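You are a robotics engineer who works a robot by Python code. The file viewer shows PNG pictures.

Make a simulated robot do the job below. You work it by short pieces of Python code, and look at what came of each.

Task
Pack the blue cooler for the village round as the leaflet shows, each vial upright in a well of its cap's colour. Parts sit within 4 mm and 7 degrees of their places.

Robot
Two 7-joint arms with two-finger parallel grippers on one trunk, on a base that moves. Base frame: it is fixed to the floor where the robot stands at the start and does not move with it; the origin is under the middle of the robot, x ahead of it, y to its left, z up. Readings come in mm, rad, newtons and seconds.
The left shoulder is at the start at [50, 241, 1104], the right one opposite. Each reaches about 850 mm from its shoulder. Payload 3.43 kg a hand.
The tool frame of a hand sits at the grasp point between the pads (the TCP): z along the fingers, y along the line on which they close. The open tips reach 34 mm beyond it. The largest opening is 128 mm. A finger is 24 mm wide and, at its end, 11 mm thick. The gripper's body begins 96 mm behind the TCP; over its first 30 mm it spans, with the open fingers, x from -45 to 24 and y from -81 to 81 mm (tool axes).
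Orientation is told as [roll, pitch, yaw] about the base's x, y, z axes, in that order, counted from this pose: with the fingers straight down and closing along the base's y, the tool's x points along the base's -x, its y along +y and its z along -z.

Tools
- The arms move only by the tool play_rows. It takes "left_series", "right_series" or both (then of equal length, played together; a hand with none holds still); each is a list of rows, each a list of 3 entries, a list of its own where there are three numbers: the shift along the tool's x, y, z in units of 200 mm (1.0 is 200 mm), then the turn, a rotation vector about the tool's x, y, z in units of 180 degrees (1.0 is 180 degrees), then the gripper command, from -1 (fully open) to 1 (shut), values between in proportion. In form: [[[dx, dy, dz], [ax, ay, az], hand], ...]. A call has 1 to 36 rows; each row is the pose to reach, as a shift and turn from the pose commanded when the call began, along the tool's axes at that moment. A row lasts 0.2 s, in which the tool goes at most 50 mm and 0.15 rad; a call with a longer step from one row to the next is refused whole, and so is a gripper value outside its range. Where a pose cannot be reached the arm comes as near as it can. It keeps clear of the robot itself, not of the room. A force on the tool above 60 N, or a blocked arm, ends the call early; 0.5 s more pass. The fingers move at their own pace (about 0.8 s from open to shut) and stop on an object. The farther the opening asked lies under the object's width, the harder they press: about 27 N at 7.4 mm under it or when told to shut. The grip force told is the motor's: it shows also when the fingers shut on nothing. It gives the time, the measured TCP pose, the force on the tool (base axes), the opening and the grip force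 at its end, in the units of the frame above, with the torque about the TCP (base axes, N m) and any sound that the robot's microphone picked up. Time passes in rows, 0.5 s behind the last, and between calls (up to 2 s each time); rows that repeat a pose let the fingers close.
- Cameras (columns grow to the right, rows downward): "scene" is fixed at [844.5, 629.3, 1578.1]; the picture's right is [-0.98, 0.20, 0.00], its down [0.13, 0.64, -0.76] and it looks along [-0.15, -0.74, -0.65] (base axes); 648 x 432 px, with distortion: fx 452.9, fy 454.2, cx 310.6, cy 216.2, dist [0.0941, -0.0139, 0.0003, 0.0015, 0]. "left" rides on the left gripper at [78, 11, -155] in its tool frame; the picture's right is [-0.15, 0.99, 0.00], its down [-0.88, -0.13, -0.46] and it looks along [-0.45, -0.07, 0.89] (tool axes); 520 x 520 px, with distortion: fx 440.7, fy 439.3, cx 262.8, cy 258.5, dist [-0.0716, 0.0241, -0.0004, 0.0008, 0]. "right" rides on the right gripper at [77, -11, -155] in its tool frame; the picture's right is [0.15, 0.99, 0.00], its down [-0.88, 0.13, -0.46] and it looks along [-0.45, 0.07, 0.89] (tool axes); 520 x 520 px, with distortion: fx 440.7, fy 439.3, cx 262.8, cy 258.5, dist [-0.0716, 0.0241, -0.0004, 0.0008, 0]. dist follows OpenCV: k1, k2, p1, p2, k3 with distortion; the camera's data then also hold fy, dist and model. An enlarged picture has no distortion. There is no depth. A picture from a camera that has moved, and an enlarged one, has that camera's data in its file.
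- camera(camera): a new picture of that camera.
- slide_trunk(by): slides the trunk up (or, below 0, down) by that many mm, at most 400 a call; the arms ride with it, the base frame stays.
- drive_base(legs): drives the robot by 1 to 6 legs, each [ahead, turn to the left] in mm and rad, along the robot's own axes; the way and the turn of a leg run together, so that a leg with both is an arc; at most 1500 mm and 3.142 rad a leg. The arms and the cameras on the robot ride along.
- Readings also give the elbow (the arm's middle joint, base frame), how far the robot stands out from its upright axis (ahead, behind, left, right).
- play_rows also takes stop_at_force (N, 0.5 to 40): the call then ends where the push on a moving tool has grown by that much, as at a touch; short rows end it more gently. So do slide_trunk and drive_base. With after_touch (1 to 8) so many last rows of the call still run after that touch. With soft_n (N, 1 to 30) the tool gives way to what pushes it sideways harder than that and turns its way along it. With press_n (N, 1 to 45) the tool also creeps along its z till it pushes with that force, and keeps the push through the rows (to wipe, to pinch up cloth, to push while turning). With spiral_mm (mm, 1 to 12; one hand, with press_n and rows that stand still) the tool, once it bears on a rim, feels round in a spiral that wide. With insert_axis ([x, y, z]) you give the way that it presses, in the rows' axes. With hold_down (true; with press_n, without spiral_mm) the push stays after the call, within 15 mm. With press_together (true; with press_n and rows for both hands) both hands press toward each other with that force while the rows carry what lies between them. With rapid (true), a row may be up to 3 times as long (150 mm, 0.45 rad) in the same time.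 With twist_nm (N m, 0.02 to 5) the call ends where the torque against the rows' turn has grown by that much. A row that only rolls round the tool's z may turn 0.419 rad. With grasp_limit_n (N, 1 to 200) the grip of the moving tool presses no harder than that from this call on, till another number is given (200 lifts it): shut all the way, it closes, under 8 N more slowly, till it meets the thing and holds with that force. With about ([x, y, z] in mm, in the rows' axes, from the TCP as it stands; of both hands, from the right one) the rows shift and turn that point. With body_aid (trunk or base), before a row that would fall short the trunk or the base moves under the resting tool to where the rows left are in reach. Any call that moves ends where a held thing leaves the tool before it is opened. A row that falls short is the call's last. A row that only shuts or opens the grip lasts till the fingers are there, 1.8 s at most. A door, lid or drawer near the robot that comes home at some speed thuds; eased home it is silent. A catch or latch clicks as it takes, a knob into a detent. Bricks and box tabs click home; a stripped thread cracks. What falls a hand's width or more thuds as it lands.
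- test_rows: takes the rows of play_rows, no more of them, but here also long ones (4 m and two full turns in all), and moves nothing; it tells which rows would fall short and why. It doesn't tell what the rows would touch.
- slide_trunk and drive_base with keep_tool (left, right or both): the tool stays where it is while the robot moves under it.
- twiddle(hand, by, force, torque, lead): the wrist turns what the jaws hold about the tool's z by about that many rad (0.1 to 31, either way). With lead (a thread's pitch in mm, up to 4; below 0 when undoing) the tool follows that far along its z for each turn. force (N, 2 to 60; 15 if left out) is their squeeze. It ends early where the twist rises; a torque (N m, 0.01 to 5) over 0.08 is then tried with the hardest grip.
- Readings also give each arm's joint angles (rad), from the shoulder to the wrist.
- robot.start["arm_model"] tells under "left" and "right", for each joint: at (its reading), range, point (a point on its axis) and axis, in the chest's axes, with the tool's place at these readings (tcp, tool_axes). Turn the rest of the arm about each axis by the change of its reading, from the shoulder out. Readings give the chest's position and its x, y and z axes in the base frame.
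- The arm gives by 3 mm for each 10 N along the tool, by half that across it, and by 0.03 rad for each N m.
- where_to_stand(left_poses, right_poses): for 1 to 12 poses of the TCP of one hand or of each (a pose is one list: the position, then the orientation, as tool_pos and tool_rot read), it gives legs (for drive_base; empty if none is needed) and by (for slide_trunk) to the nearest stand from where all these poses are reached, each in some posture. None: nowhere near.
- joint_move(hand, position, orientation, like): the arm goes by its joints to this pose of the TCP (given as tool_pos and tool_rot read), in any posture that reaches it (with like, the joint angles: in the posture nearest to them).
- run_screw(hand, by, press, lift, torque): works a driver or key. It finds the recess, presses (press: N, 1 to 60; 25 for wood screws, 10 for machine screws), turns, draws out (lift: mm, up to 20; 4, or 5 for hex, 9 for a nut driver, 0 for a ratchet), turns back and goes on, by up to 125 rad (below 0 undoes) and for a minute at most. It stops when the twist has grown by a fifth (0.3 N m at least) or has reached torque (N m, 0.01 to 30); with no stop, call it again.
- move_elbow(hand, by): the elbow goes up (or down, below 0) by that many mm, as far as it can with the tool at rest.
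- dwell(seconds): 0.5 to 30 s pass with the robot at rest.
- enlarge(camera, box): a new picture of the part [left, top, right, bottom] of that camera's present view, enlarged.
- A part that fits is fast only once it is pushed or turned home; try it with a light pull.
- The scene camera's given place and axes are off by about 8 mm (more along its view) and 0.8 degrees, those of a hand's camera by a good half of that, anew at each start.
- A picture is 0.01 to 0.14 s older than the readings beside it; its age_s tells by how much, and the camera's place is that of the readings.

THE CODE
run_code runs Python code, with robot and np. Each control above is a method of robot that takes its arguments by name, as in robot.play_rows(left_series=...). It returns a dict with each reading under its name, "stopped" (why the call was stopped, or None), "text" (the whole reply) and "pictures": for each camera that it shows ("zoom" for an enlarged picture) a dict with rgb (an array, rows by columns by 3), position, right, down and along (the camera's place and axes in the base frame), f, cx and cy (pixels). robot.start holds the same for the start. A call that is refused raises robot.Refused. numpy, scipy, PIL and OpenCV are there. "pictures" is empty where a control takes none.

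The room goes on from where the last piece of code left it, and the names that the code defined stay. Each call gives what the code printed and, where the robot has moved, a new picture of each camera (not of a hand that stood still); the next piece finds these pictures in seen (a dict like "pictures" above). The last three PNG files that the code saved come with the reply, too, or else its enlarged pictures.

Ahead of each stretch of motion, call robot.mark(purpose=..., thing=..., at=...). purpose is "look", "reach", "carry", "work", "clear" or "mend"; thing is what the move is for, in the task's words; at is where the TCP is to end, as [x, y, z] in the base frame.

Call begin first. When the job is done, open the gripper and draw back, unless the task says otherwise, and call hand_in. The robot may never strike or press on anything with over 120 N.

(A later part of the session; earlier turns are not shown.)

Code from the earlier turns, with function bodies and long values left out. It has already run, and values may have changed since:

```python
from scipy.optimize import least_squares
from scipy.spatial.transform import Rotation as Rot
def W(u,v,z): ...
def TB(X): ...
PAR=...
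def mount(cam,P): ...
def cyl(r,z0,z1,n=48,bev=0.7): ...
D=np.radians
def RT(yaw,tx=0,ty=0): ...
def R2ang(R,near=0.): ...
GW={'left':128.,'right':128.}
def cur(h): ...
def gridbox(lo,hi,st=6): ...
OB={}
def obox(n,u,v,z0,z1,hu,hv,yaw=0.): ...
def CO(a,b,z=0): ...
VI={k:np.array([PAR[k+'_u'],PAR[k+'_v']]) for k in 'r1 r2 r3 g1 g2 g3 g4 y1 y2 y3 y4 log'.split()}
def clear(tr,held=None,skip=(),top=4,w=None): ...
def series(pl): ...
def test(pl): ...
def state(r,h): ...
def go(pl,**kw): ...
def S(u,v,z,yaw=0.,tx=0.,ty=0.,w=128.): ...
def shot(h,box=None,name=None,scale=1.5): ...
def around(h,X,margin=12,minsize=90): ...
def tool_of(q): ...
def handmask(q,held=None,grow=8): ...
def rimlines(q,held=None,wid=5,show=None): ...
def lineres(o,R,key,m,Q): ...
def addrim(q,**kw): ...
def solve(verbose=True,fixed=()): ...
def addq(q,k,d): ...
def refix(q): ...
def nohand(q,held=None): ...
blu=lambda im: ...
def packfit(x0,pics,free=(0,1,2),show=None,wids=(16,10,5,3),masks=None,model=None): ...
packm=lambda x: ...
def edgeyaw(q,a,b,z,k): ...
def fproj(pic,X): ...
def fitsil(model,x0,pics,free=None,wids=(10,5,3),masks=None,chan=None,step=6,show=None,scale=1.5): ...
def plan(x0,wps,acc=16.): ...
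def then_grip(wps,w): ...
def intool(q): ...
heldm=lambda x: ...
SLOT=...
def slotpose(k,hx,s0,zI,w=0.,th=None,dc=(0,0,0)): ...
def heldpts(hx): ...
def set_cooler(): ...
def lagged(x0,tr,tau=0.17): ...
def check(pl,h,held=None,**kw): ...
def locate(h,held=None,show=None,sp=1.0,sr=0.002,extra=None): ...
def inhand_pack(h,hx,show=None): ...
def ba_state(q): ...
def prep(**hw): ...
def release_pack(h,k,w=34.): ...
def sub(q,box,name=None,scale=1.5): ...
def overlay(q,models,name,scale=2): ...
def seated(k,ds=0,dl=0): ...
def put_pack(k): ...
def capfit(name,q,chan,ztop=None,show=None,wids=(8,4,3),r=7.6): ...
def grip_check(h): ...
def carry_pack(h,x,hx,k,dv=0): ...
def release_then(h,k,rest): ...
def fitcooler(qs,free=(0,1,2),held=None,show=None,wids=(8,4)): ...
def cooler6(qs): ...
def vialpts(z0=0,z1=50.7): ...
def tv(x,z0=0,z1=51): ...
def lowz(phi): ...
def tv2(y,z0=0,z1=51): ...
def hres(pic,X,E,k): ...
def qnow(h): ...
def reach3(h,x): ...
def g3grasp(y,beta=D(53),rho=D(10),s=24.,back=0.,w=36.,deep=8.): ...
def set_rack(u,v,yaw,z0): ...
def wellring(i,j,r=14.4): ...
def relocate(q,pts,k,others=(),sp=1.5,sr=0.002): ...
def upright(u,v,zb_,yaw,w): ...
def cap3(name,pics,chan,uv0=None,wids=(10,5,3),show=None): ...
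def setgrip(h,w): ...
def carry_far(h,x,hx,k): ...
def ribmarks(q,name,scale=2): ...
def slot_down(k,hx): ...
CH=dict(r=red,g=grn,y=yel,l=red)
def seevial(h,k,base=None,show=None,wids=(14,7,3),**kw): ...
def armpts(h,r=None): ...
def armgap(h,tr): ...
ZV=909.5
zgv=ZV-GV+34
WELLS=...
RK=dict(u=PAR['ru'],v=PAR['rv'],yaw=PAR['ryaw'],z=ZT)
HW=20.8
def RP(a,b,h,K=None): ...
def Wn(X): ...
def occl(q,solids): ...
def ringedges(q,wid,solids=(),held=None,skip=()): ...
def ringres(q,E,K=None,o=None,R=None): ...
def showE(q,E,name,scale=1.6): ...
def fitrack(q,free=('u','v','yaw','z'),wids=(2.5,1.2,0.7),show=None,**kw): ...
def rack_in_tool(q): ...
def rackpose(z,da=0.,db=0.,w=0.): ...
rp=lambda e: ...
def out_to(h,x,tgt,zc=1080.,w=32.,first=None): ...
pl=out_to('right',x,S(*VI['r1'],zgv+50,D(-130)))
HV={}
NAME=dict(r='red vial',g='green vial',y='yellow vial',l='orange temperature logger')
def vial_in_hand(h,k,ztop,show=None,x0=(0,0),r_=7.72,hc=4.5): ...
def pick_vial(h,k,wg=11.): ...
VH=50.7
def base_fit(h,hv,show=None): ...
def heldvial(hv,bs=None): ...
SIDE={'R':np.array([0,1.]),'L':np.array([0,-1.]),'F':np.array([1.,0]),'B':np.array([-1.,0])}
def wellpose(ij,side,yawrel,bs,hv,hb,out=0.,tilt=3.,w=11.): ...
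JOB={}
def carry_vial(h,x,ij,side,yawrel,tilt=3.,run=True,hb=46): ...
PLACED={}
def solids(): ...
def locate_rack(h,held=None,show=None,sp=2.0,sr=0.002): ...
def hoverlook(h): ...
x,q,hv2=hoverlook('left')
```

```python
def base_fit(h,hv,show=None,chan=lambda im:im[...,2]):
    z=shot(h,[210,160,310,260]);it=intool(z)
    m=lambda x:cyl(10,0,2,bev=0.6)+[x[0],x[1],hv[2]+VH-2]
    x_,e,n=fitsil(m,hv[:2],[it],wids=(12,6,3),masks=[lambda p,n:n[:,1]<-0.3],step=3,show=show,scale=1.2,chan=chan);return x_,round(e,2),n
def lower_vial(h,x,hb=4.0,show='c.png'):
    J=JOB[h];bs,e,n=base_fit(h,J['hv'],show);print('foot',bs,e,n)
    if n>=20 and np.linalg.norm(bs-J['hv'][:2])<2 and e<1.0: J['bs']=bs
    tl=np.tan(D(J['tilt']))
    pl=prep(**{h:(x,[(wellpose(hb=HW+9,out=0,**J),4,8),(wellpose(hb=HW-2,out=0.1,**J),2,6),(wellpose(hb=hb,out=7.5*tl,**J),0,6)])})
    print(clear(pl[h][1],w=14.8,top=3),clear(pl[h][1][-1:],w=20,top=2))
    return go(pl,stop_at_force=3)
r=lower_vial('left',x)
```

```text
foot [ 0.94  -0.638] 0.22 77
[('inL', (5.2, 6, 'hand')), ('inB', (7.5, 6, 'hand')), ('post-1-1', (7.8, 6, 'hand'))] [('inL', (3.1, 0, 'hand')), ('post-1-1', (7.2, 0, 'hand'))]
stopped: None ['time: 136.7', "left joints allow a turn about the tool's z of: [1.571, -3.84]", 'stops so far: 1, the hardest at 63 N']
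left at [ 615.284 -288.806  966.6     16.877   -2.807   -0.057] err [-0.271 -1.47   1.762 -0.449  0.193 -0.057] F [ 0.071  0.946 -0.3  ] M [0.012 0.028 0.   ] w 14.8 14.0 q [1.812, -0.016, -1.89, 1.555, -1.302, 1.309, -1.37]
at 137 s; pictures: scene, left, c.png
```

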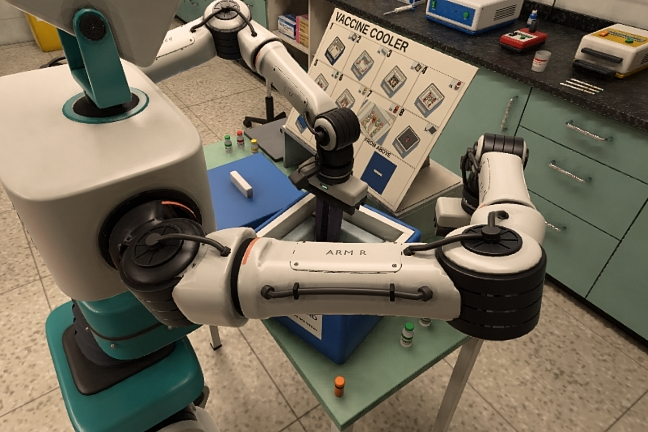

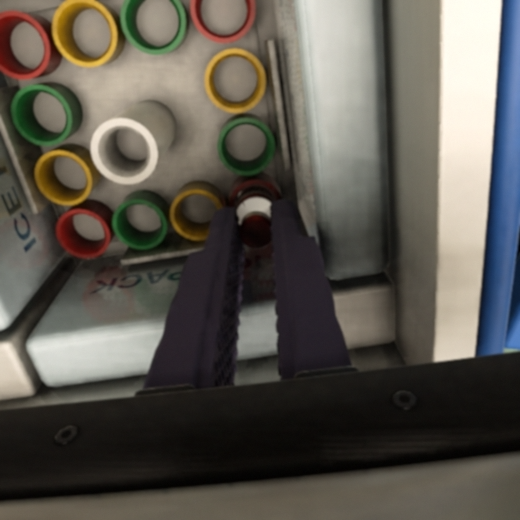

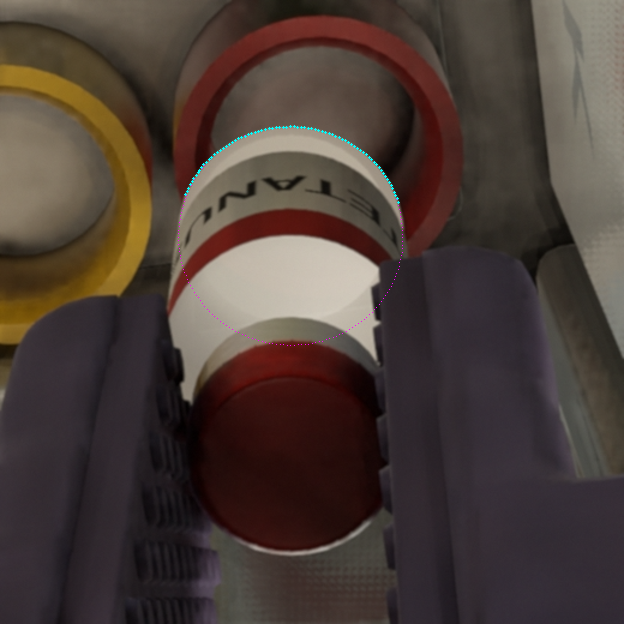

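```python
def let_go(h,wo=20.):
    k,hv=HV[h];J=JOB[h]
    robot.mark(purpose='clear',thing=NAME[k[0]],at=W(*(wellpose(hb=4,**J)[:2]),1080).tolist())
    r=setgrip(h,wo);assert abs(r[h+'_grip_width']-wo)<1.5 and np.linalg.norm(r[h+'_contact_force'])<3.5
    PLACED[J['ij']]=k;c=RP(J['ij'][0]*15.5,J['ij'][1]*15.5,3);obox('v'+k,c[0],c[1],c[2],c[2]+VH,7.7,7.7,RK['yaw'])
def leave(h,k=None,yaw=None,tgt=None,w=32.,run=True):
    x,q=locate_rack(h);tgt=S(*VI[k],zgv+50,D(yaw)) if tgt is None else tgt
    pl=out_to(h,x,tgt,w=w);c=clear(lagged(*pl[h]),top=5);g_=armgap(h,pl[h][1]);print(c,'arm gap',g_);test(pl)
    assert g_>10 and all(v[0]>5 for n_,v in c if not n_.startswith(('v','in','post','tube')))
    if not run: return pl
    if k: robot.mark(purpose='reach',thing=NAME[k[0]],at=W(*VI[k],zgv).tolist())
    return go(pl)
let_go('left')
x=cur('left');z=shot('left',[200,150,310,260],'c.png',1.2)
r=leave('left','r4',30)
```

```text
grip 137.5 None 19.8 0.0 F [-0.155 -0.369  0.1  ] []
rack-locate 471 med 0.19 shift [-0.8  1.3 -2.3] [ 0.23 -0.11 -0.04]
[('vr3', (1.3, 0, 'hand')), ('inL', (2.5, 46, 'hand')), ('post-1-1', (5.8, 47, 'hand')), ('inB', (6.2, 46, 'hand')), ('ribB', (16.6, 46, 'hand'))] arm gap 68
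rows 20 | every row is in reach
stopped: None ['time: 142.0', "left joints allow a turn about the tool's z of: [0.524, -5.411]", 'stops so far: 1, the hardest at 63 N']
left at [ 545.171 -822.948  987.6     29.767   -0.057   -0.115] err [-0.51   0.298  3.1   -0.233 -0.057 -0.115] F [ 0.324  0.515 -0.5  ] M [ 0.001 -0.022 -0.03 ] w 31.7 0.0 q [1.89, 1.213, -1.983, 1.478, -1.452, 1.471, -2.4]
at 142 s; pictures: scene, left, c.png
```

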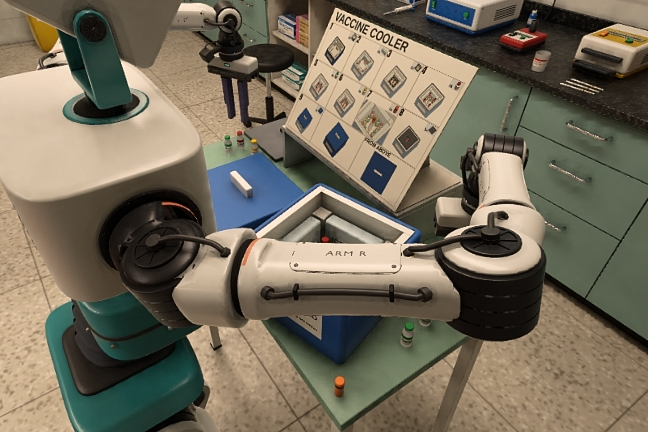

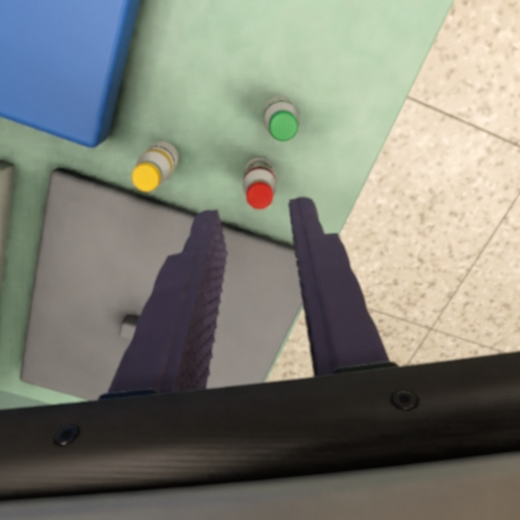

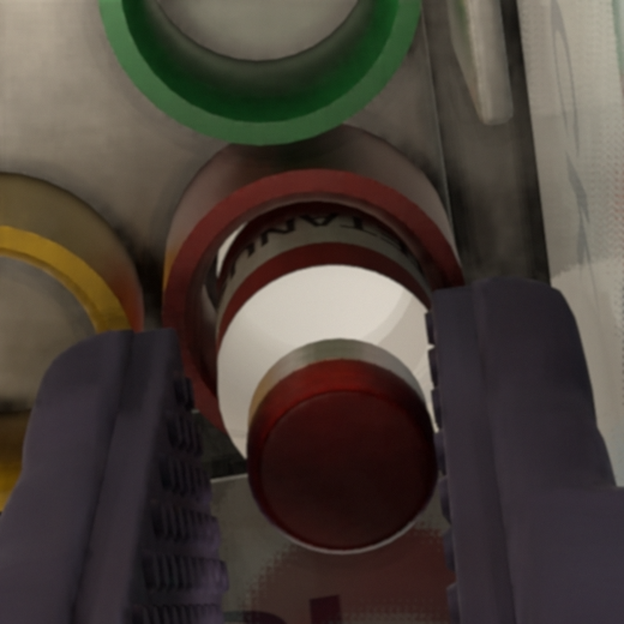

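```python
cur('left');PADQ=[shot('left',[10,130,330,420])]
x=pick_vial('right','r1')
r=carry_vial('right',x,(-3,3),'B',-90)
x,q,hv2=hoverlook('right')
```

```text
seen r1 [486.426 -55.988   7.758] 0.27 169
[('r2', (13.5, 4, 'hand')), ('g1', (13.7, 3, 'hand')), ('wallR', (24.2, 4, 'hand')), ('wallB', (30.4, 4, 'hand'))]
stopped: None ['time: 144.0', "right joints allow a turn about the tool's z of: [3.142, -2.793]", 'stops so far: 1, the hardest at 63 N']
right at [ 486.369  -54.743  933.5   -130.156    0.115   -0.229] err [-0.057  1.245 -1.     0.194  0.115 -0.229] F [0.101 0.5   0.1  ] M [-0.024  0.021 -0.03 ] w 14.7 13.2 q [1.744, 0.803, -1.993, 1.501, -1.422, 1.288, -0.204]
in hand [-0.137  0.102 23.855] 0.98 132
foot [ 0.265 -0.797] 0.22 81
[('inR', (5.7, 37, 'hand')), ('inB', (6.5, 32, 'hand')), ('post-11', (9.0, 32, 'hand')), ('r2', (19.8, 38, 'hand'))] arm gap 332
rows 16 | every row is in reach
stopped: None ['time: 147.6', "right joints allow a turn about the tool's z of: [3.84, -2.269]", 'stops so far: 1, the hardest at 63 N']
right at [ 593.569 -200.433 1004.8    -72.577   -3.094    0.115] err [-0.861 -1.112 -0.495  0.097 -0.094  0.115] F [-0.393 -0.161 -0.6  ] M [0.   0.   0.03] w 14.7 14.0 q [1.878, 0.696, -1.861, 2.009, -1.438, 1.361, -0.592]
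rack-locate 468 med 0.19 shift [ 0.3  0.9 -1. ] [ 0.25 -0.05 -0.02]
cap now [-0.03   0.392] was [-0.137  0.102] 0.67
off target [-0.669 -0.211 -1.884]
at 148 s; pictures: scene, right, a.png, b.png
```

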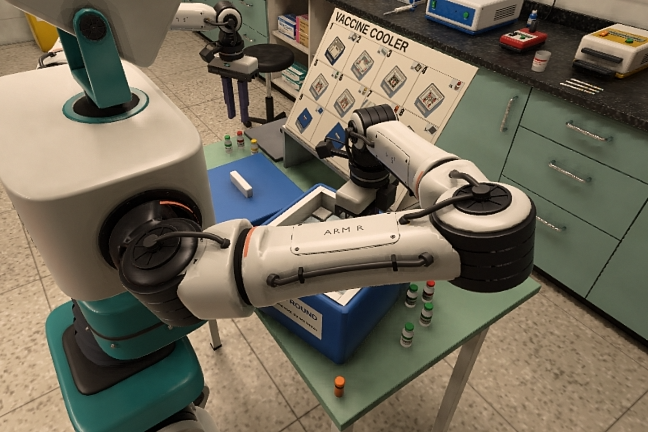

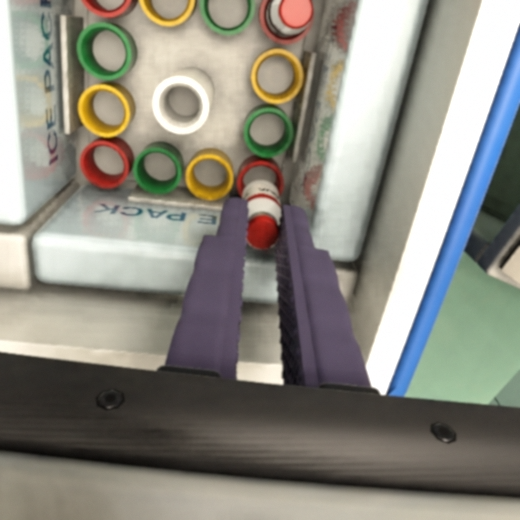

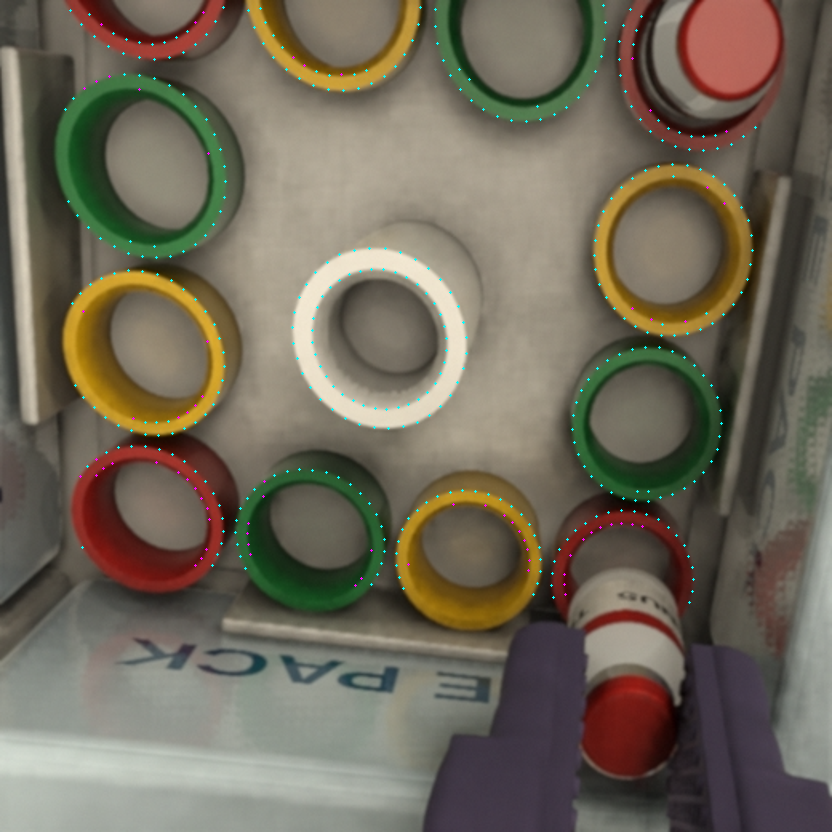

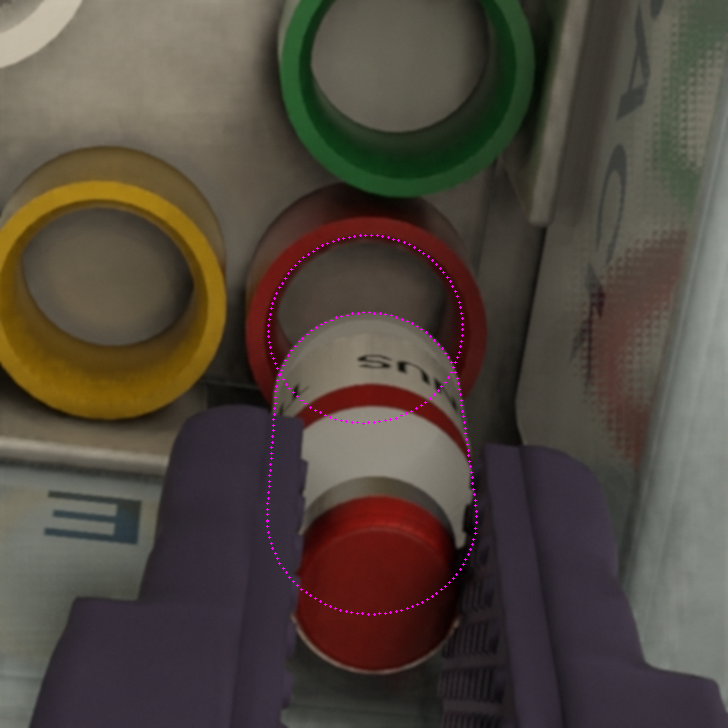

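```python
r=lower_vial('right',x)
assert r['stopped'] is None
let_go('right')
for yw in range(-190,-50,15): print(yw,clear([S(*VI['r2'],zgv,D(yw),w=28)],skip=['r2'],top=2))
```

```text
foot [ 0.276 -0.773] 0.26 81
[('inB', (3.3, 6, 'hand')), ('inR', (4.6, 6, 'hand')), ('post-11', (7.1, 6, 'hand'))] [('inB', (0.9, 0, 'hand')), ('inR', (4.6, 0, 'hand'))]
stopped: None ['time: 149.6', "right joints allow a turn about the tool's z of: [3.491, -2.443]", 'stops so far: 1, the hardest at 63 N']
right at [ 593.355 -199.91   966.2    -72.577   -3.094    0.115] err [ 1.189  0.107  2.906  0.097 -0.094  0.115] F [ 0.782 -0.979 -0.7  ] M [ 0.035  0.007 -0.04 ] w 14.7 13.6 q [1.801, 0.689, -1.902, 2.007, -1.529, 1.3, -0.572]
grip 150.4 None 19.4 0.0 F [-0.107  0.262 -0.1  ] []
-190 [('wallB', (8.9, 0, 'hand')), ('wallR', (8.9, 0, 'hand'))]
-175 [('wallB', (9.3, 0, 'hand')), ('wallR', (9.3, 0, 'hand'))]
-160 [('g2', (5.5, 0, 'hand')), ('wallB', (10.8, 0, 'hand'))]
-145 [('g2', (1.1, 0, 'hand')), ('wallB', (8.9, 0, 'hand'))]
-130 [('g2', (-1.6, 0, 'hand')), ('wallB', (9.3, 0, 'hand'))]
-115 [('g2', (-0.7, 0, 'hand')), ('wallR', (11.9, 0, 'hand'))]
-100 [('g2', (-0.0, 0, 'hand')), ('wallR', (16.6, 0, 'hand'))]
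-85 [('g2', (-0.6, 0, 'hand')), ('g1', (17.3, 0, 'hand'))]
-70 [('g2', (-2.3, 0, 'hand')), ('g1', (16.6, 0, 'hand'))]
-55 [('g2', (2.0, 0, 'hand')), ('g1', (18.8, 0, 'hand'))]
at 150 s; pictures: scene, right, c.png
```

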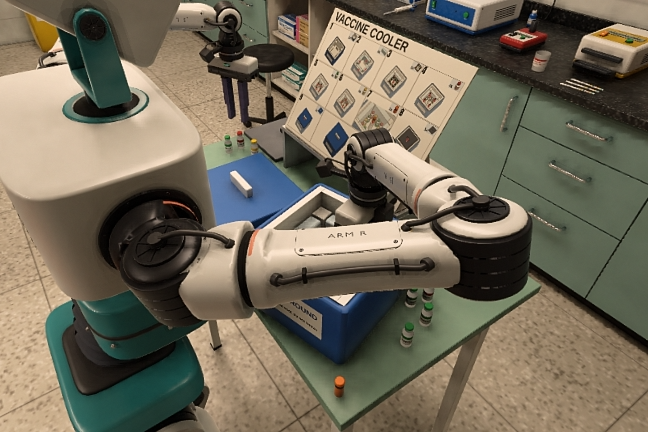

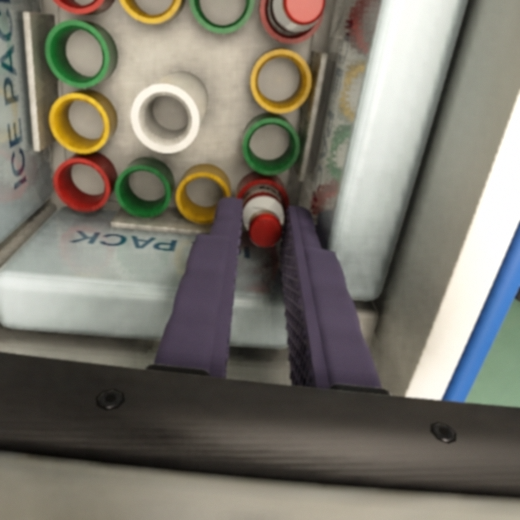

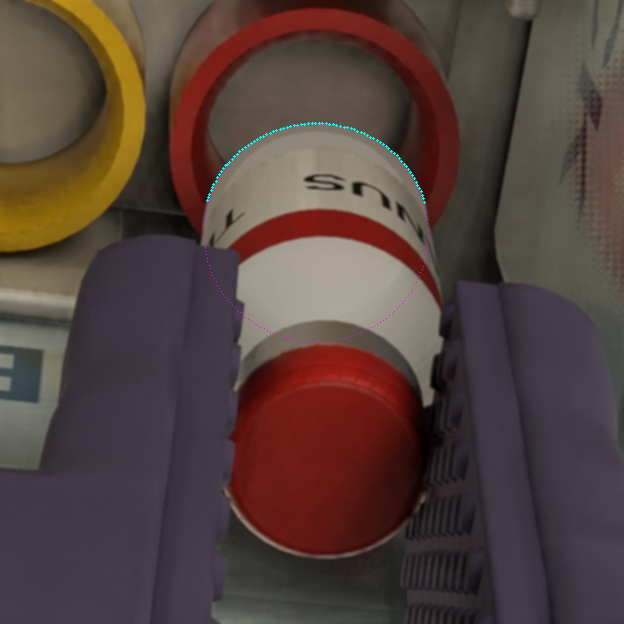

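```python
import inspect
print(OB.keys() if isinstance(OB,dict) else OB)
print(VI); print(WELLS)
print(cur('right'),cur('left'))
```

```text
dict_keys(['wallF', 'ribF', 'wallB', 'ribB', 'wallR', 'ribR', 'wallL', 'ribL', 'post11', 'post1-1', 'post-11', 'post-1-1', 'floor', 'table', 'stand', 'board', 'lid', 'lidh', 'pad', 'r2', 'g1', 'g2', 'g4', 'y1', 'y2', 'y3', 'y4', 'log', 'r4', 'inR', 'inF', 'g3', 'inL', 'inB', 'plate', 'tube', 'well-3-3', 'well-3-1', 'well-31', 'well-33', 'well-1-3', 'well-13', 'well1-3', 'well13', 'well3-3', 'well3-1', 'well31', 'well33', 'vr3', 'vr1'])
{'r1': array([485.863, -55.897]), 'r2': array([ 494.907, -106.102]), 'r3': array([ 579.481, -860.276]), 'g1': array([538.496, -67.713]), 'g2': array([ 530.221, -115.469]), 'g3': array([599.8, -53.5]), 'g4': array([ 586.365, -820.918]), 'y1': array([ 772.676, -811.209]), 'y2': array([ 732.621, -762.282]), 'y3': array([ 533.986, -760.821]), 'y4': array([ 559.3, -431.4]), 'log': array([760.518, -43.419]), 'r4': array([ 545.681, -823.246])}
{(3, 3): 'r', (3, -3): 'r', (-3, 3): 'r', (-3, -3): 'r', (3, 1): 'y', (1, -3): 'y', (-3, -1): 'y', (-1, 3): 'y', (3, -1): 'g', (-1, -3): 'g', (-3, 1): 'g', (1, 3): 'g'}
[ 592.711 -200.465  965.986   -1.276   -0.054    0.002   20.   ] [ 545.484 -822.777  987.243    0.518   -0.002   -0.001   32.   ]
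at 150 s; pictures: none, as the robot has not moved
```

```python
for yw in range(-200,31,10):
    x=S(*VI['r2'],zgv,D(yw),w=28)
    print(yw,clear([x],skip=['r2','table'],top=2),reach3('right',x))
pl=leave('right','r2',-175,w=28,run=False)
```

```text
-200 [('wallB', (9.8, 0, 'hand')), ('wallR', (9.8, 0, 'hand'))] (np.float64(0.0), array([ 1.77,  0.73, -2.03,  1.58, -1.42,  1.25,  1.16]))
-190 [('wallB', (8.9, 0, 'hand')), ('wallR', (8.9, 0, 'hand'))] (np.float64(0.0), array([ 1.76,  0.73, -2.01,  1.58, -1.43,  1.26,  0.99]))
-180 [('wallB', (8.9, 0, 'hand')), ('wallR', (8.9, 0, 'hand'))] (np.float64(0.0), array([ 1.77,  0.73, -2.02,  1.58, -1.42,  1.25,  0.81]))
-170 [('g2', (9.7, 0, 'hand')), ('wallB', (10.0, 0, 'hand'))] (np.float64(0.0), array([ 1.75,  0.74, -2.  ,  1.58, -1.43,  1.27,  0.64]))
-160 [('g2', (5.5, 0, 'hand')), ('wallB', (10.8, 0, 'hand'))] (np.float64(0.0), array([ 1.74,  0.74, -1.97,  1.58, -1.45,  1.28,  0.46]))
-150 [('g2', (2.4, 0, 'hand')), ('wallB', (9.3, 0, 'hand'))] (np.float64(0.0), array([ 1.73,  0.74, -1.97,  1.58, -1.45,  1.28,  0.29]))
-140 [('g2', (0.1, 0, 'hand')), ('wallB', (8.8, 0, 'hand'))] (np.float64(0.0), array([ 1.73,  0.74, -1.96,  1.58, -1.45,  1.29,  0.12]))
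-130 [('g2', (-1.6, 0, 'hand')), ('wallB', (9.3, 0, 'hand'))] (np.float64(0.0), array([ 1.72,  0.74, -1.95,  1.58, -1.46,  1.29, -0.06]))
-120 [('g2', (-2.3, 0, 'hand')), ('wallB', (10.8, 0, 'hand'))] (np.float64(0.0), array([ 1.72,  0.75, -1.95,  1.58, -1.46,  1.29, -0.23]))
-110 [('g2', (-0.9, 0, 'hand')), ('wallR', (13.3, 0, 'hand'))] (np.float64(0.0), array([ 1.72,  0.75, -1.94,  1.58, -1.46,  1.3 , -0.41]))
-100 [('g2', (-0.0, 0, 'hand')), ('wallR', (16.6, 0, 'hand'))] (np.float64(0.0), array([ 1.71,  0.75, -1.94,  1.58, -1.47,  1.3 , -0.58]))
-90 [('g2', (0.3, 0, 'hand')), ('g1', (18.5, 0, 'hand'))] (np.float64(0.0), array([ 1.71,  0.75, -1.93,  1.58, -1.47,  1.3 , -0.75]))
-80 [('g2', (-1.4, 0, 'hand')), ('g1', (16.5, 0, 'hand'))] (np.float64(0.0), array([ 1.71,  0.75, -1.93,  1.58, -1.47,  1.31, -0.93]))
-70 [('g2', (-2.3, 0, 'hand')), ('g1', (16.6, 0, 'hand'))] (np.float64(0.0), array([ 1.7 ,  0.75, -1.92,  1.58, -1.47,  1.31, -1.1 ]))
-60 [('g2', (0.8, 0, 'hand')), ('g1', (18.3, 0, 'hand'))] (np.float64(0.0), array([ 1.7 ,  0.75, -1.92,  1.58, -1.48,  1.31, -1.28]))
-50 [('g2', (4.1, 0, 'hand')), ('g1', (19.0, 0, 'hand'))] (np.float64(0.0), array([ 1.7 ,  0.75, -1.92,  1.58, -1.48,  1.31, -1.45]))
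-40 [('g2', (7.0, 0, 'hand')), ('wallB', (15.4, 0, 'hand'))] (np.float64(0.0), array([ 1.69,  0.75, -1.91,  1.58, -1.48,  1.31, -1.63]))
-30 [('g2', (9.6, 0, 'hand')), ('wallB', (11.8, 0, 'hand'))] (np.float64(0.0), array([ 1.71,  0.75, -1.93,  1.58, -1.47,  1.31, -1.8 ]))
-20 [('wallB', (9.8, 0, 'hand')), ('wallR', (9.8, 0, 'hand'))] (np.float64(0.0), array([ 1.72,  0.75, -1.95,  1.58, -1.46,  1.3 , -1.98]))
-10 [('wallB', (8.9, 0, 'hand')), ('wallR', (8.9, 0, 'hand'))] (np.float64(0.0), array([ 1.78,  0.73, -2.04,  1.58, -1.41,  1.25, -2.16]))
0 [('wallB', (8.9, 0, 'hand')), ('wallR', (8.9, 0, 'hand'))] (np.float64(0.0), array([ 1.81,  0.71, -2.09,  1.58, -1.38,  1.22, -2.34]))
10 [('g2', (9.7, 0, 'hand')), ('wallB', (10.0, 0, 'hand'))] (np.float64(0.0), array([ 1.81,  0.71, -2.09,  1.58, -1.38,  1.21, -2.51]))
20 [('g2', (5.5, 0, 'hand')), ('wallB', (10.8, 0, 'hand'))] (np.float64(0.0), array([ 1.84,  0.7 , -2.13,  1.58, -1.35,  1.19, -2.69]))
30 [('g2', (2.4, 0, 'hand')), ('wallB', (9.3, 0, 'hand'))] (np.float64(0.0), array([ 1.78,  0.73, -2.04,  1.58, -1.41,  1.24, -2.86]))
rack-locate 419 med 0.22 shift [-0.1  1.4 -1.6] [ 0.19 -0.08 -0.03]
[('vr1', (0.3, 48, 'hand')), ('inB', (1.6, 48, 'hand')), ('inR', (4.2, 48, 'hand')), ('post-11', (6.3, 0, 'hand')), ('wallB', (9.2, 90, 'hand'))] arm gap 339
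rows 21 | every row is in reach
at 150 s; pictures: scene, 314_zoom.png
```

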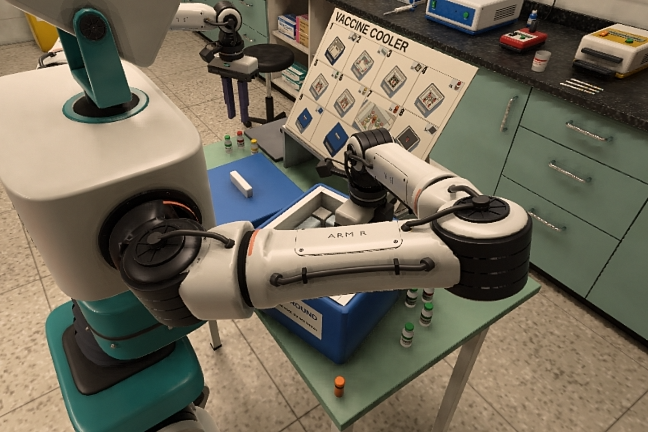

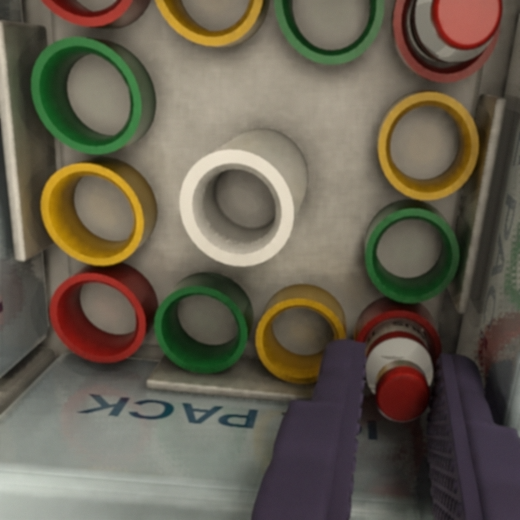

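```python
r=leave('right','r2',-175,w=28)
x=pick_vial('left','r4')
```

```text
rack-locate 420 med 0.21 shift [-0.1  1.5 -1.7] [ 0.19 -0.06 -0.02]
[('vr1', (0.2, 0, 'hand')), ('inB', (1.6, 48, 'hand')), ('inR', (4.1, 48, 'hand')), ('post-11', (6.3, 50, 'hand')), ('wallB', (9.2, 90, 'hand'))] arm gap 339
rows 21 | every row is in reach
stopped: None ['time: 155.0', "right joints allow a turn about the tool's z of: [2.443, -3.665]", 'stops so far: 1, the hardest at 63 N']
right at [ 493.236 -106.636  987.5   -174.675   -0.286   -0.057] err [-1.671 -0.534  3.     0.325 -0.286 -0.057] F [0.747 0.229 0.1  ] M [-0.034 -0.029  0.   ] w 27.4 0.1 q [1.892, 0.709, -2.035, 1.569, -1.321, 1.332, 0.695]
seen r4 [ 546.455 -823.846    7.759] 0.24 170
[('g4', (10.6, 4, 'hand')), ('y3', (23.6, 3, 'hand')), ('pad', (32.0, 4, 'hand')), ('table', (42.5, 4, 'hand'))]
stopped: None ['time: 157.2', "left joints allow a turn about the tool's z of: [0.524, -5.411]", 'stops so far: 1, the hardest at 63 N']
left at [ 544.948 -822.963  934.9     29.767   -0.115   -0.115] err [-1.507  0.883  0.4    0.068 -0.115 -0.115] F [-0.422  0.286  0.   ] M [-0.026 -0.011  0.01 ] w 14.8 14.3 q [1.772, 1.203, -2.004, 1.461, -1.473, 1.337, -2.403]
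in hand [ 0.578 -0.132 24.756] 0.7 127
at 157 s; pictures: scene, right, left, a.png
```

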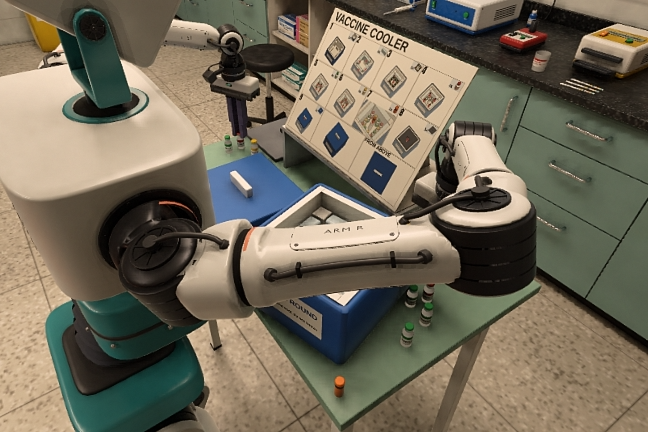

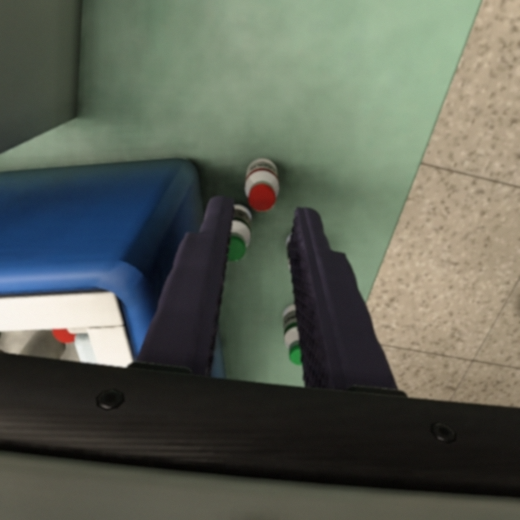

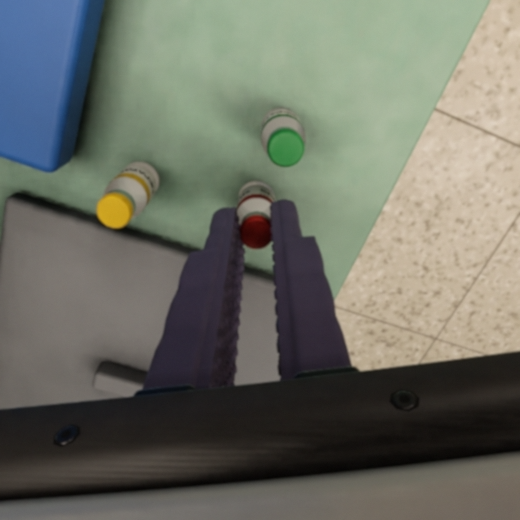

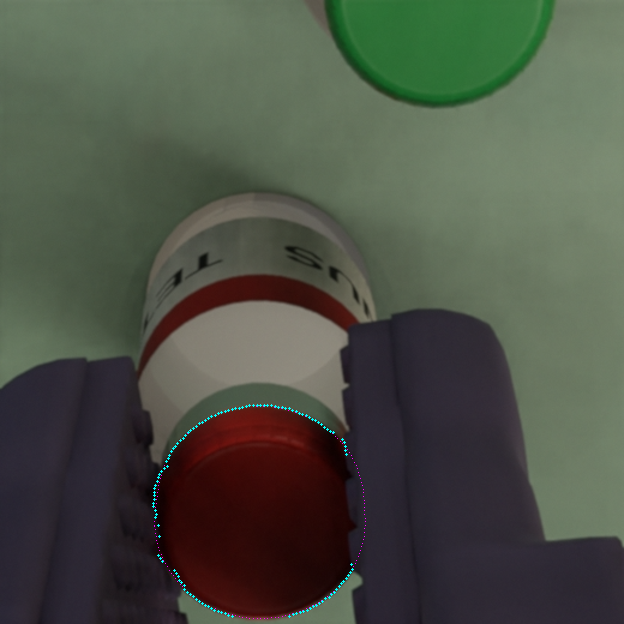

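```python
r=carry_vial('left',x,(3,-3),'L',0)
x,q,hv2=hoverlook('left')
```

```text
foot [ 0.813 -0.718] 0.05 78
[('inL', (9.0, 47, 'hand')), ('inF', (10.1, 42, 'hand')), ('g4', (11.4, 50, 'hand')), ('post1-1', (12.7, 42, 'hand'))] arm gap 54
rows 21 | every row is in reach
stopped: None ['time: 161.9', "left joints allow a turn about the tool's z of: [1.92, -2.094]", 'stops so far: 1, the hardest at 63 N']
left at [ 704.918 -257.102 1006.2     17.445   -2.521    0.172] err [1.14  0.325 0.01  0.118 0.479 0.172] F [ 0.184 -0.077 -0.1  ] M [0.022 0.001 0.01 ] w 14.8 13.8 q [1.984, -0.113, -1.829, 1.738, -1.168, 1.262, -1.126]
rack-locate 191 med 0.19 shift [-1.9  1.3 -3. ] [ 0.24 -0.01  0.02]
cap now [ 0.529 -0.048] was [ 0.578 -0.132] 0.38
off target [-1.037  1.304 -2.273]
at 162 s; pictures: scene, left, a.png, b.png
```

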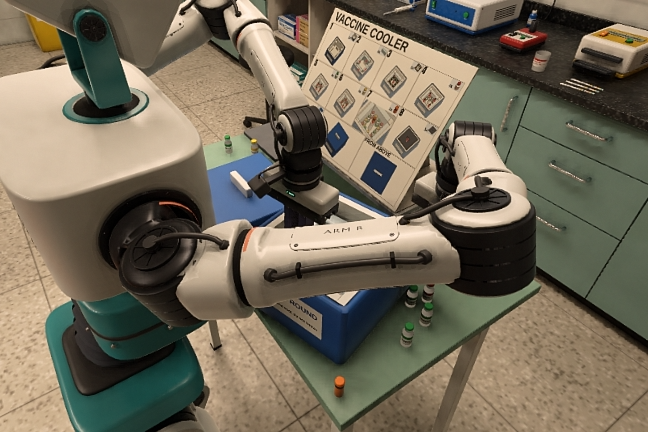

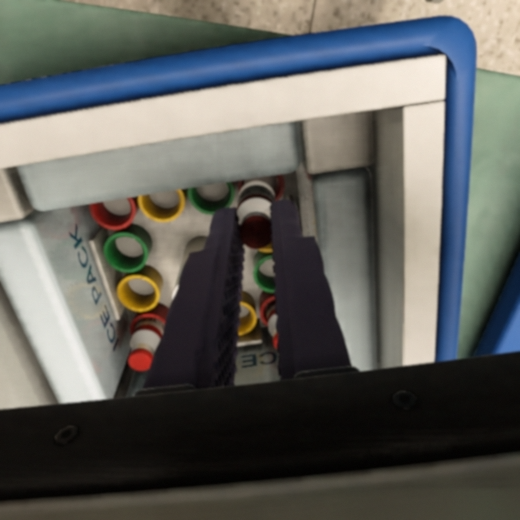

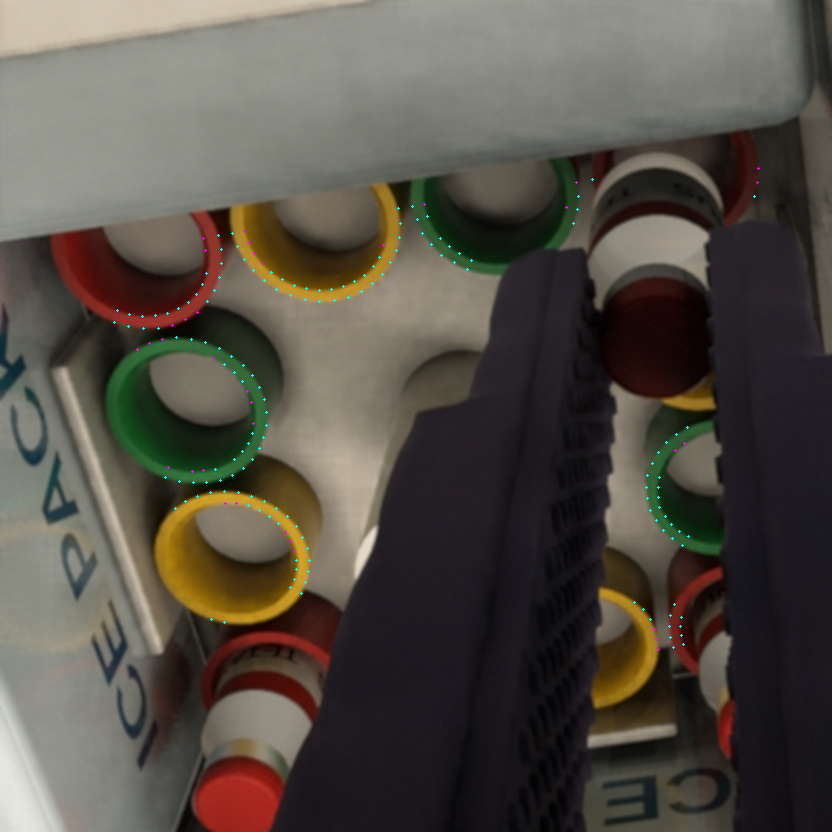

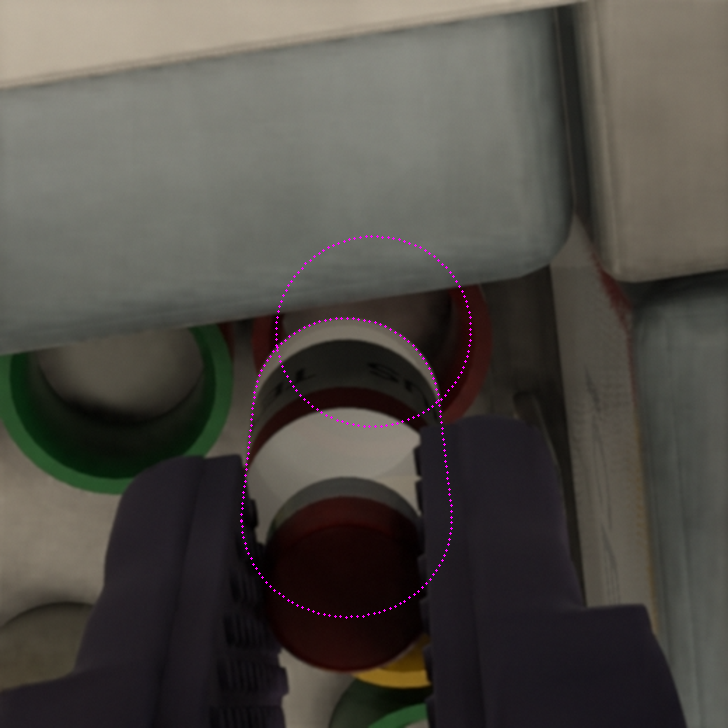

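```python
r=lower_vial('left',x)
```

```text
foot [ 0.809 -0.665] 0.21 78
[('inL', (4.6, 6, 'hand')), ('inF', (9.1, 6, 'hand')), ('post1-1', (9.9, 6, 'hand'))] [('inL', (3.2, 0, 'hand')), ('inF', (9.0, 0, 'hand'))]
stopped: None ['time: 163.9', "left joints allow a turn about the tool's z of: [1.92, -1.92]", 'stops so far: 1, the hardest at 63 N']
left at [ 705.287 -260.618  968.5     16.937   -2.807   -0.172] err [ 0.808 -0.959  4.312 -0.389  0.193 -0.172] F [-0.86   0.794  0.3  ] M [ 0.017  0.015 -0.05 ] w 14.8 14.1 q [1.929, -0.134, -1.899, 1.756, -1.243, 1.199, -1.1]
at 164 s; pictures: scene, left, c.png
```

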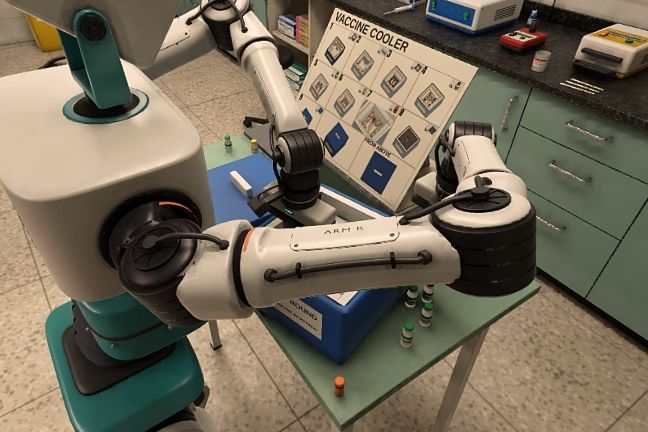

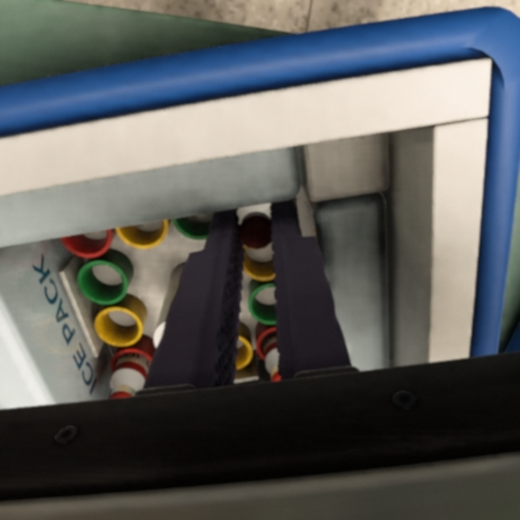

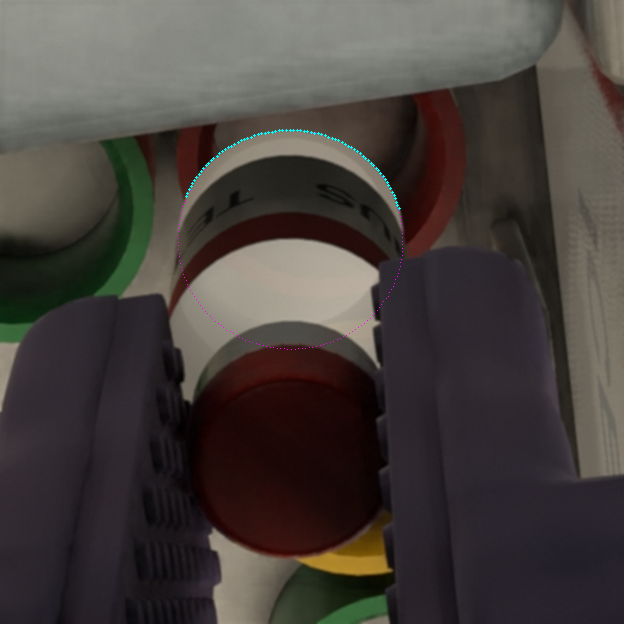

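```python
assert r['stopped'] is None
let_go('left')
r=leave('left','g4',30)
x=pick_vial('right','r2')
```

```text
grip 164.9 None 19.7 0.1 F [0.17  0.146 0.3  ] []
rack-locate 189 med 0.15 shift [-2.   1.9 -3.8] [ 0.36 -0.01  0.01]
[('vr4', (1.1, 49, 'hand')), ('inL', (3.0, 0, 'hand')), ('inF', (10.4, 0, 'hand')), ('post1-1', (11.3, 49, 'hand')), ('ribF', (19.3, 0, 'hand'))] arm gap 58
rows 21 | every row is in reach
stopped: None ['time: 169.5', "left joints allow a turn about the tool's z of: [0.524, -5.236]", 'stops so far: 1, the hardest at 63 N']
left at [ 584.141 -822.59   985.5     29.423    0.115    0.057] err [-2.224 -1.672  1.    -0.577  0.115  0.057] F [ 0.601  0.399 -0.2  ] M [-0.026 -0.011  0.   ] w 31.7 0.1 q [1.984, 1.342, -2.056, 1.641, -1.482, 1.482, -2.368]
seen r2 [ 495.847 -107.441    7.788] 0.29 165
[('wallB', (7.3, 0, 'hand')), ('wallR', (7.3, 0, 'hand')), ('g2', (10.7, 4, 'hand')), ('g1', (23.3, 4, 'hand'))]
stopped: None ['time: 171.6', "right joints allow a turn about the tool's z of: [2.443, -3.665]", 'stops so far: 1, the hardest at 63 N']
right at [ 496.151 -106.666  933.6   -174.675   -0.286   -0.057] err [ 0.305  0.775 -0.9    0.075 -0.286 -0.057] F [-0.446 -0.03  -0.4  ] M [ 0.015 -0.017 -0.02 ] w 14.7 10.8 q [1.799, 0.703, -2.059, 1.567, -1.388, 1.241, 0.71]
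in hand [ 0.333  0.161 24.164] 0.78 119
at 172 s; pictures: scene, right, left, a.png
```

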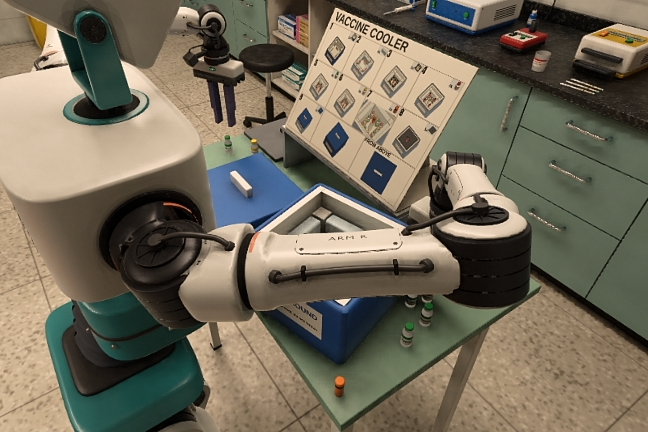

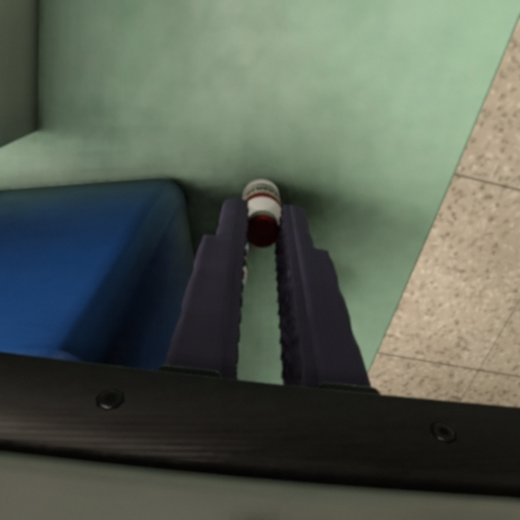

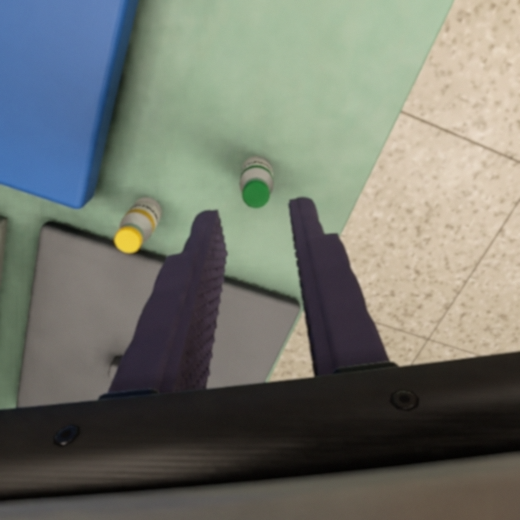

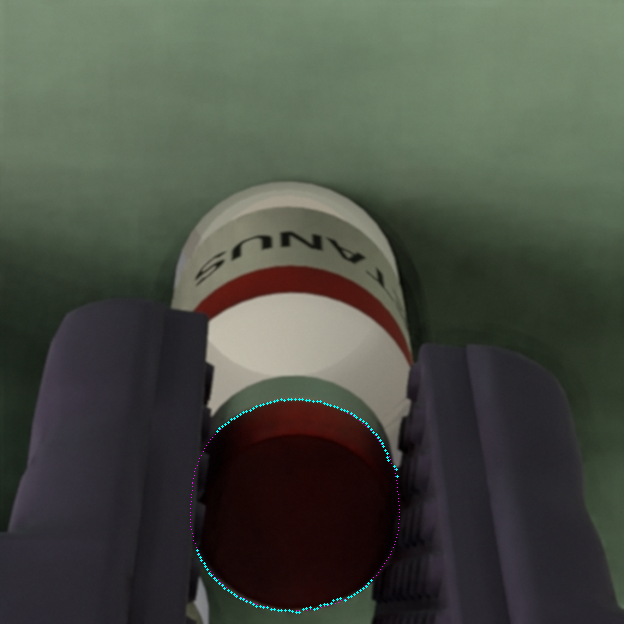

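```python
pl=carry_vial('right',x,(3,3),'F',-90,run=False)
tr=pl['right'][1]
for t in tr: print(t[:3].round(0),np.degrees(t[3:6]).round(0),clear([t],heldvial(HV['right'][1]),w=15,top=2,skip=['table']))
```

```text
foot [ 0.609 -0.635] 0.23 81
[('inR', (5.3, 47, 'hand')), ('inF', (8.2, 47, 'hand')), ('g2', (10.3, 2, 'hand')), ('post11', (10.7, 47, 'hand'))] arm gap 310
rows 21 | every row is in reach
[ 496. -107.  942.] [-174.   -0.   -0.] [('g2', (10.3, 0, 'hand')), ('wallB', (14.2, 0, 'hand'))]
[ 496. -107.  966.] [-172.   -0.   -0.] [('g2', (14.5, 0, 'held')), ('wallB', (14.6, 0, 'hand'))]
[ 496. -107. 1004.] [-169.   -0.   -0.] [('wallB', (15.5, 0, 'hand')), ('wallR', (15.5, 0, 'hand'))]
[ 496. -107. 1044.] [-165.   -0.   -0.] [('wallB', (22.3, 0, 'hand')), ('wallR', (22.3, 0, 'hand'))]
[ 497. -107. 1084.] [-161.   -0.   -0.] [('wallB', (31.1, 0, 'held')), ('wallR', (31.1, 0, 'held'))]
[ 505. -111. 1110.] [-155.   -0.   -0.] [('wallB', (35.9, 0, 'held')), ('wallR', (35.9, 0, 'held'))]
[ 518. -118. 1112.] [-148.    0.   -0.] [('wallR', (31.9, 0, 'held')), ('wallB', (32.4, 0, 'held'))]
[ 533. -125. 1112.] [-141.    0.   -0.] [('wallR', (28.6, 0, 'held')), ('wallB', (31.4, 0, 'held'))]
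[ 548. -131. 1112.] [-133.    1.   -0.] [('wallR', (28.4, 0, 'held')), ('wallB', (35.7, 0, 'held'))]
[ 563. -138. 1112.] [-126.    1.   -0.] [('wallR', (28.2, 0, 'held')), ('wallB', (44.3, 0, 'held'))]
[ 577. -145. 1112.] [-118.    1.   -0.] [('wallR', (28.2, 0, 'held')), ('wallB', (54.5, 0, 'held'))]
[ 592. -152. 1112.] [-111.    2.   -0.] [('wallR', (28.1, 0, 'held')), ('wallB', (65.5, 0, 'held'))]
[ 607. -159. 1112.] [-103.    2.   -0.] [('wallR', (29.2, 0, 'held')), ('inR', (68.0, 0, 'held'))]
[ 622. -166. 1112.] [-95.   2.  -0.] [('wallR', (33.6, 0, 'held')), ('inR', (68.0, 0, 'held'))]
[ 637. -173. 1112.] [-88.   2.  -0.] [('wallR', (40.5, 0, 'held')), ('inR', (68.0, 0, 'held'))]
[ 651. -180. 1112.] [-81.   3.  -0.] [('wallR', (48.6, 0, 'held')), ('inR', (68.6, 0, 'held'))]
[ 665. -184. 1098.] [-74.   3.  -0.] [('wallR', (49.2, 0, 'held')), ('inR', (56.0, 0, 'held'))]
[ 669. -182. 1066.] [-73.   3.   0.] [('inR', (26.3, 0, 'held')), ('inF', (30.0, 0, 'held'))]
[ 670. -179. 1037.] [-73.   3.   0.] [('inR', (10.5, 0, 'held')), ('inF', (16.7, 0, 'held'))]
[ 672. -176. 1014.] [-73.   3.   0.] [('inR', (8.2, 0, 'held')), ('inF', (14.3, 0, 'hand'))]
[ 672. -175. 1006.] [-73.   3.   0.] [('inR', (5.3, 0, 'hand')), ('inF', (8.2, 0, 'hand'))]
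at 172 s; pictures: scene, 349_zoom.png
```

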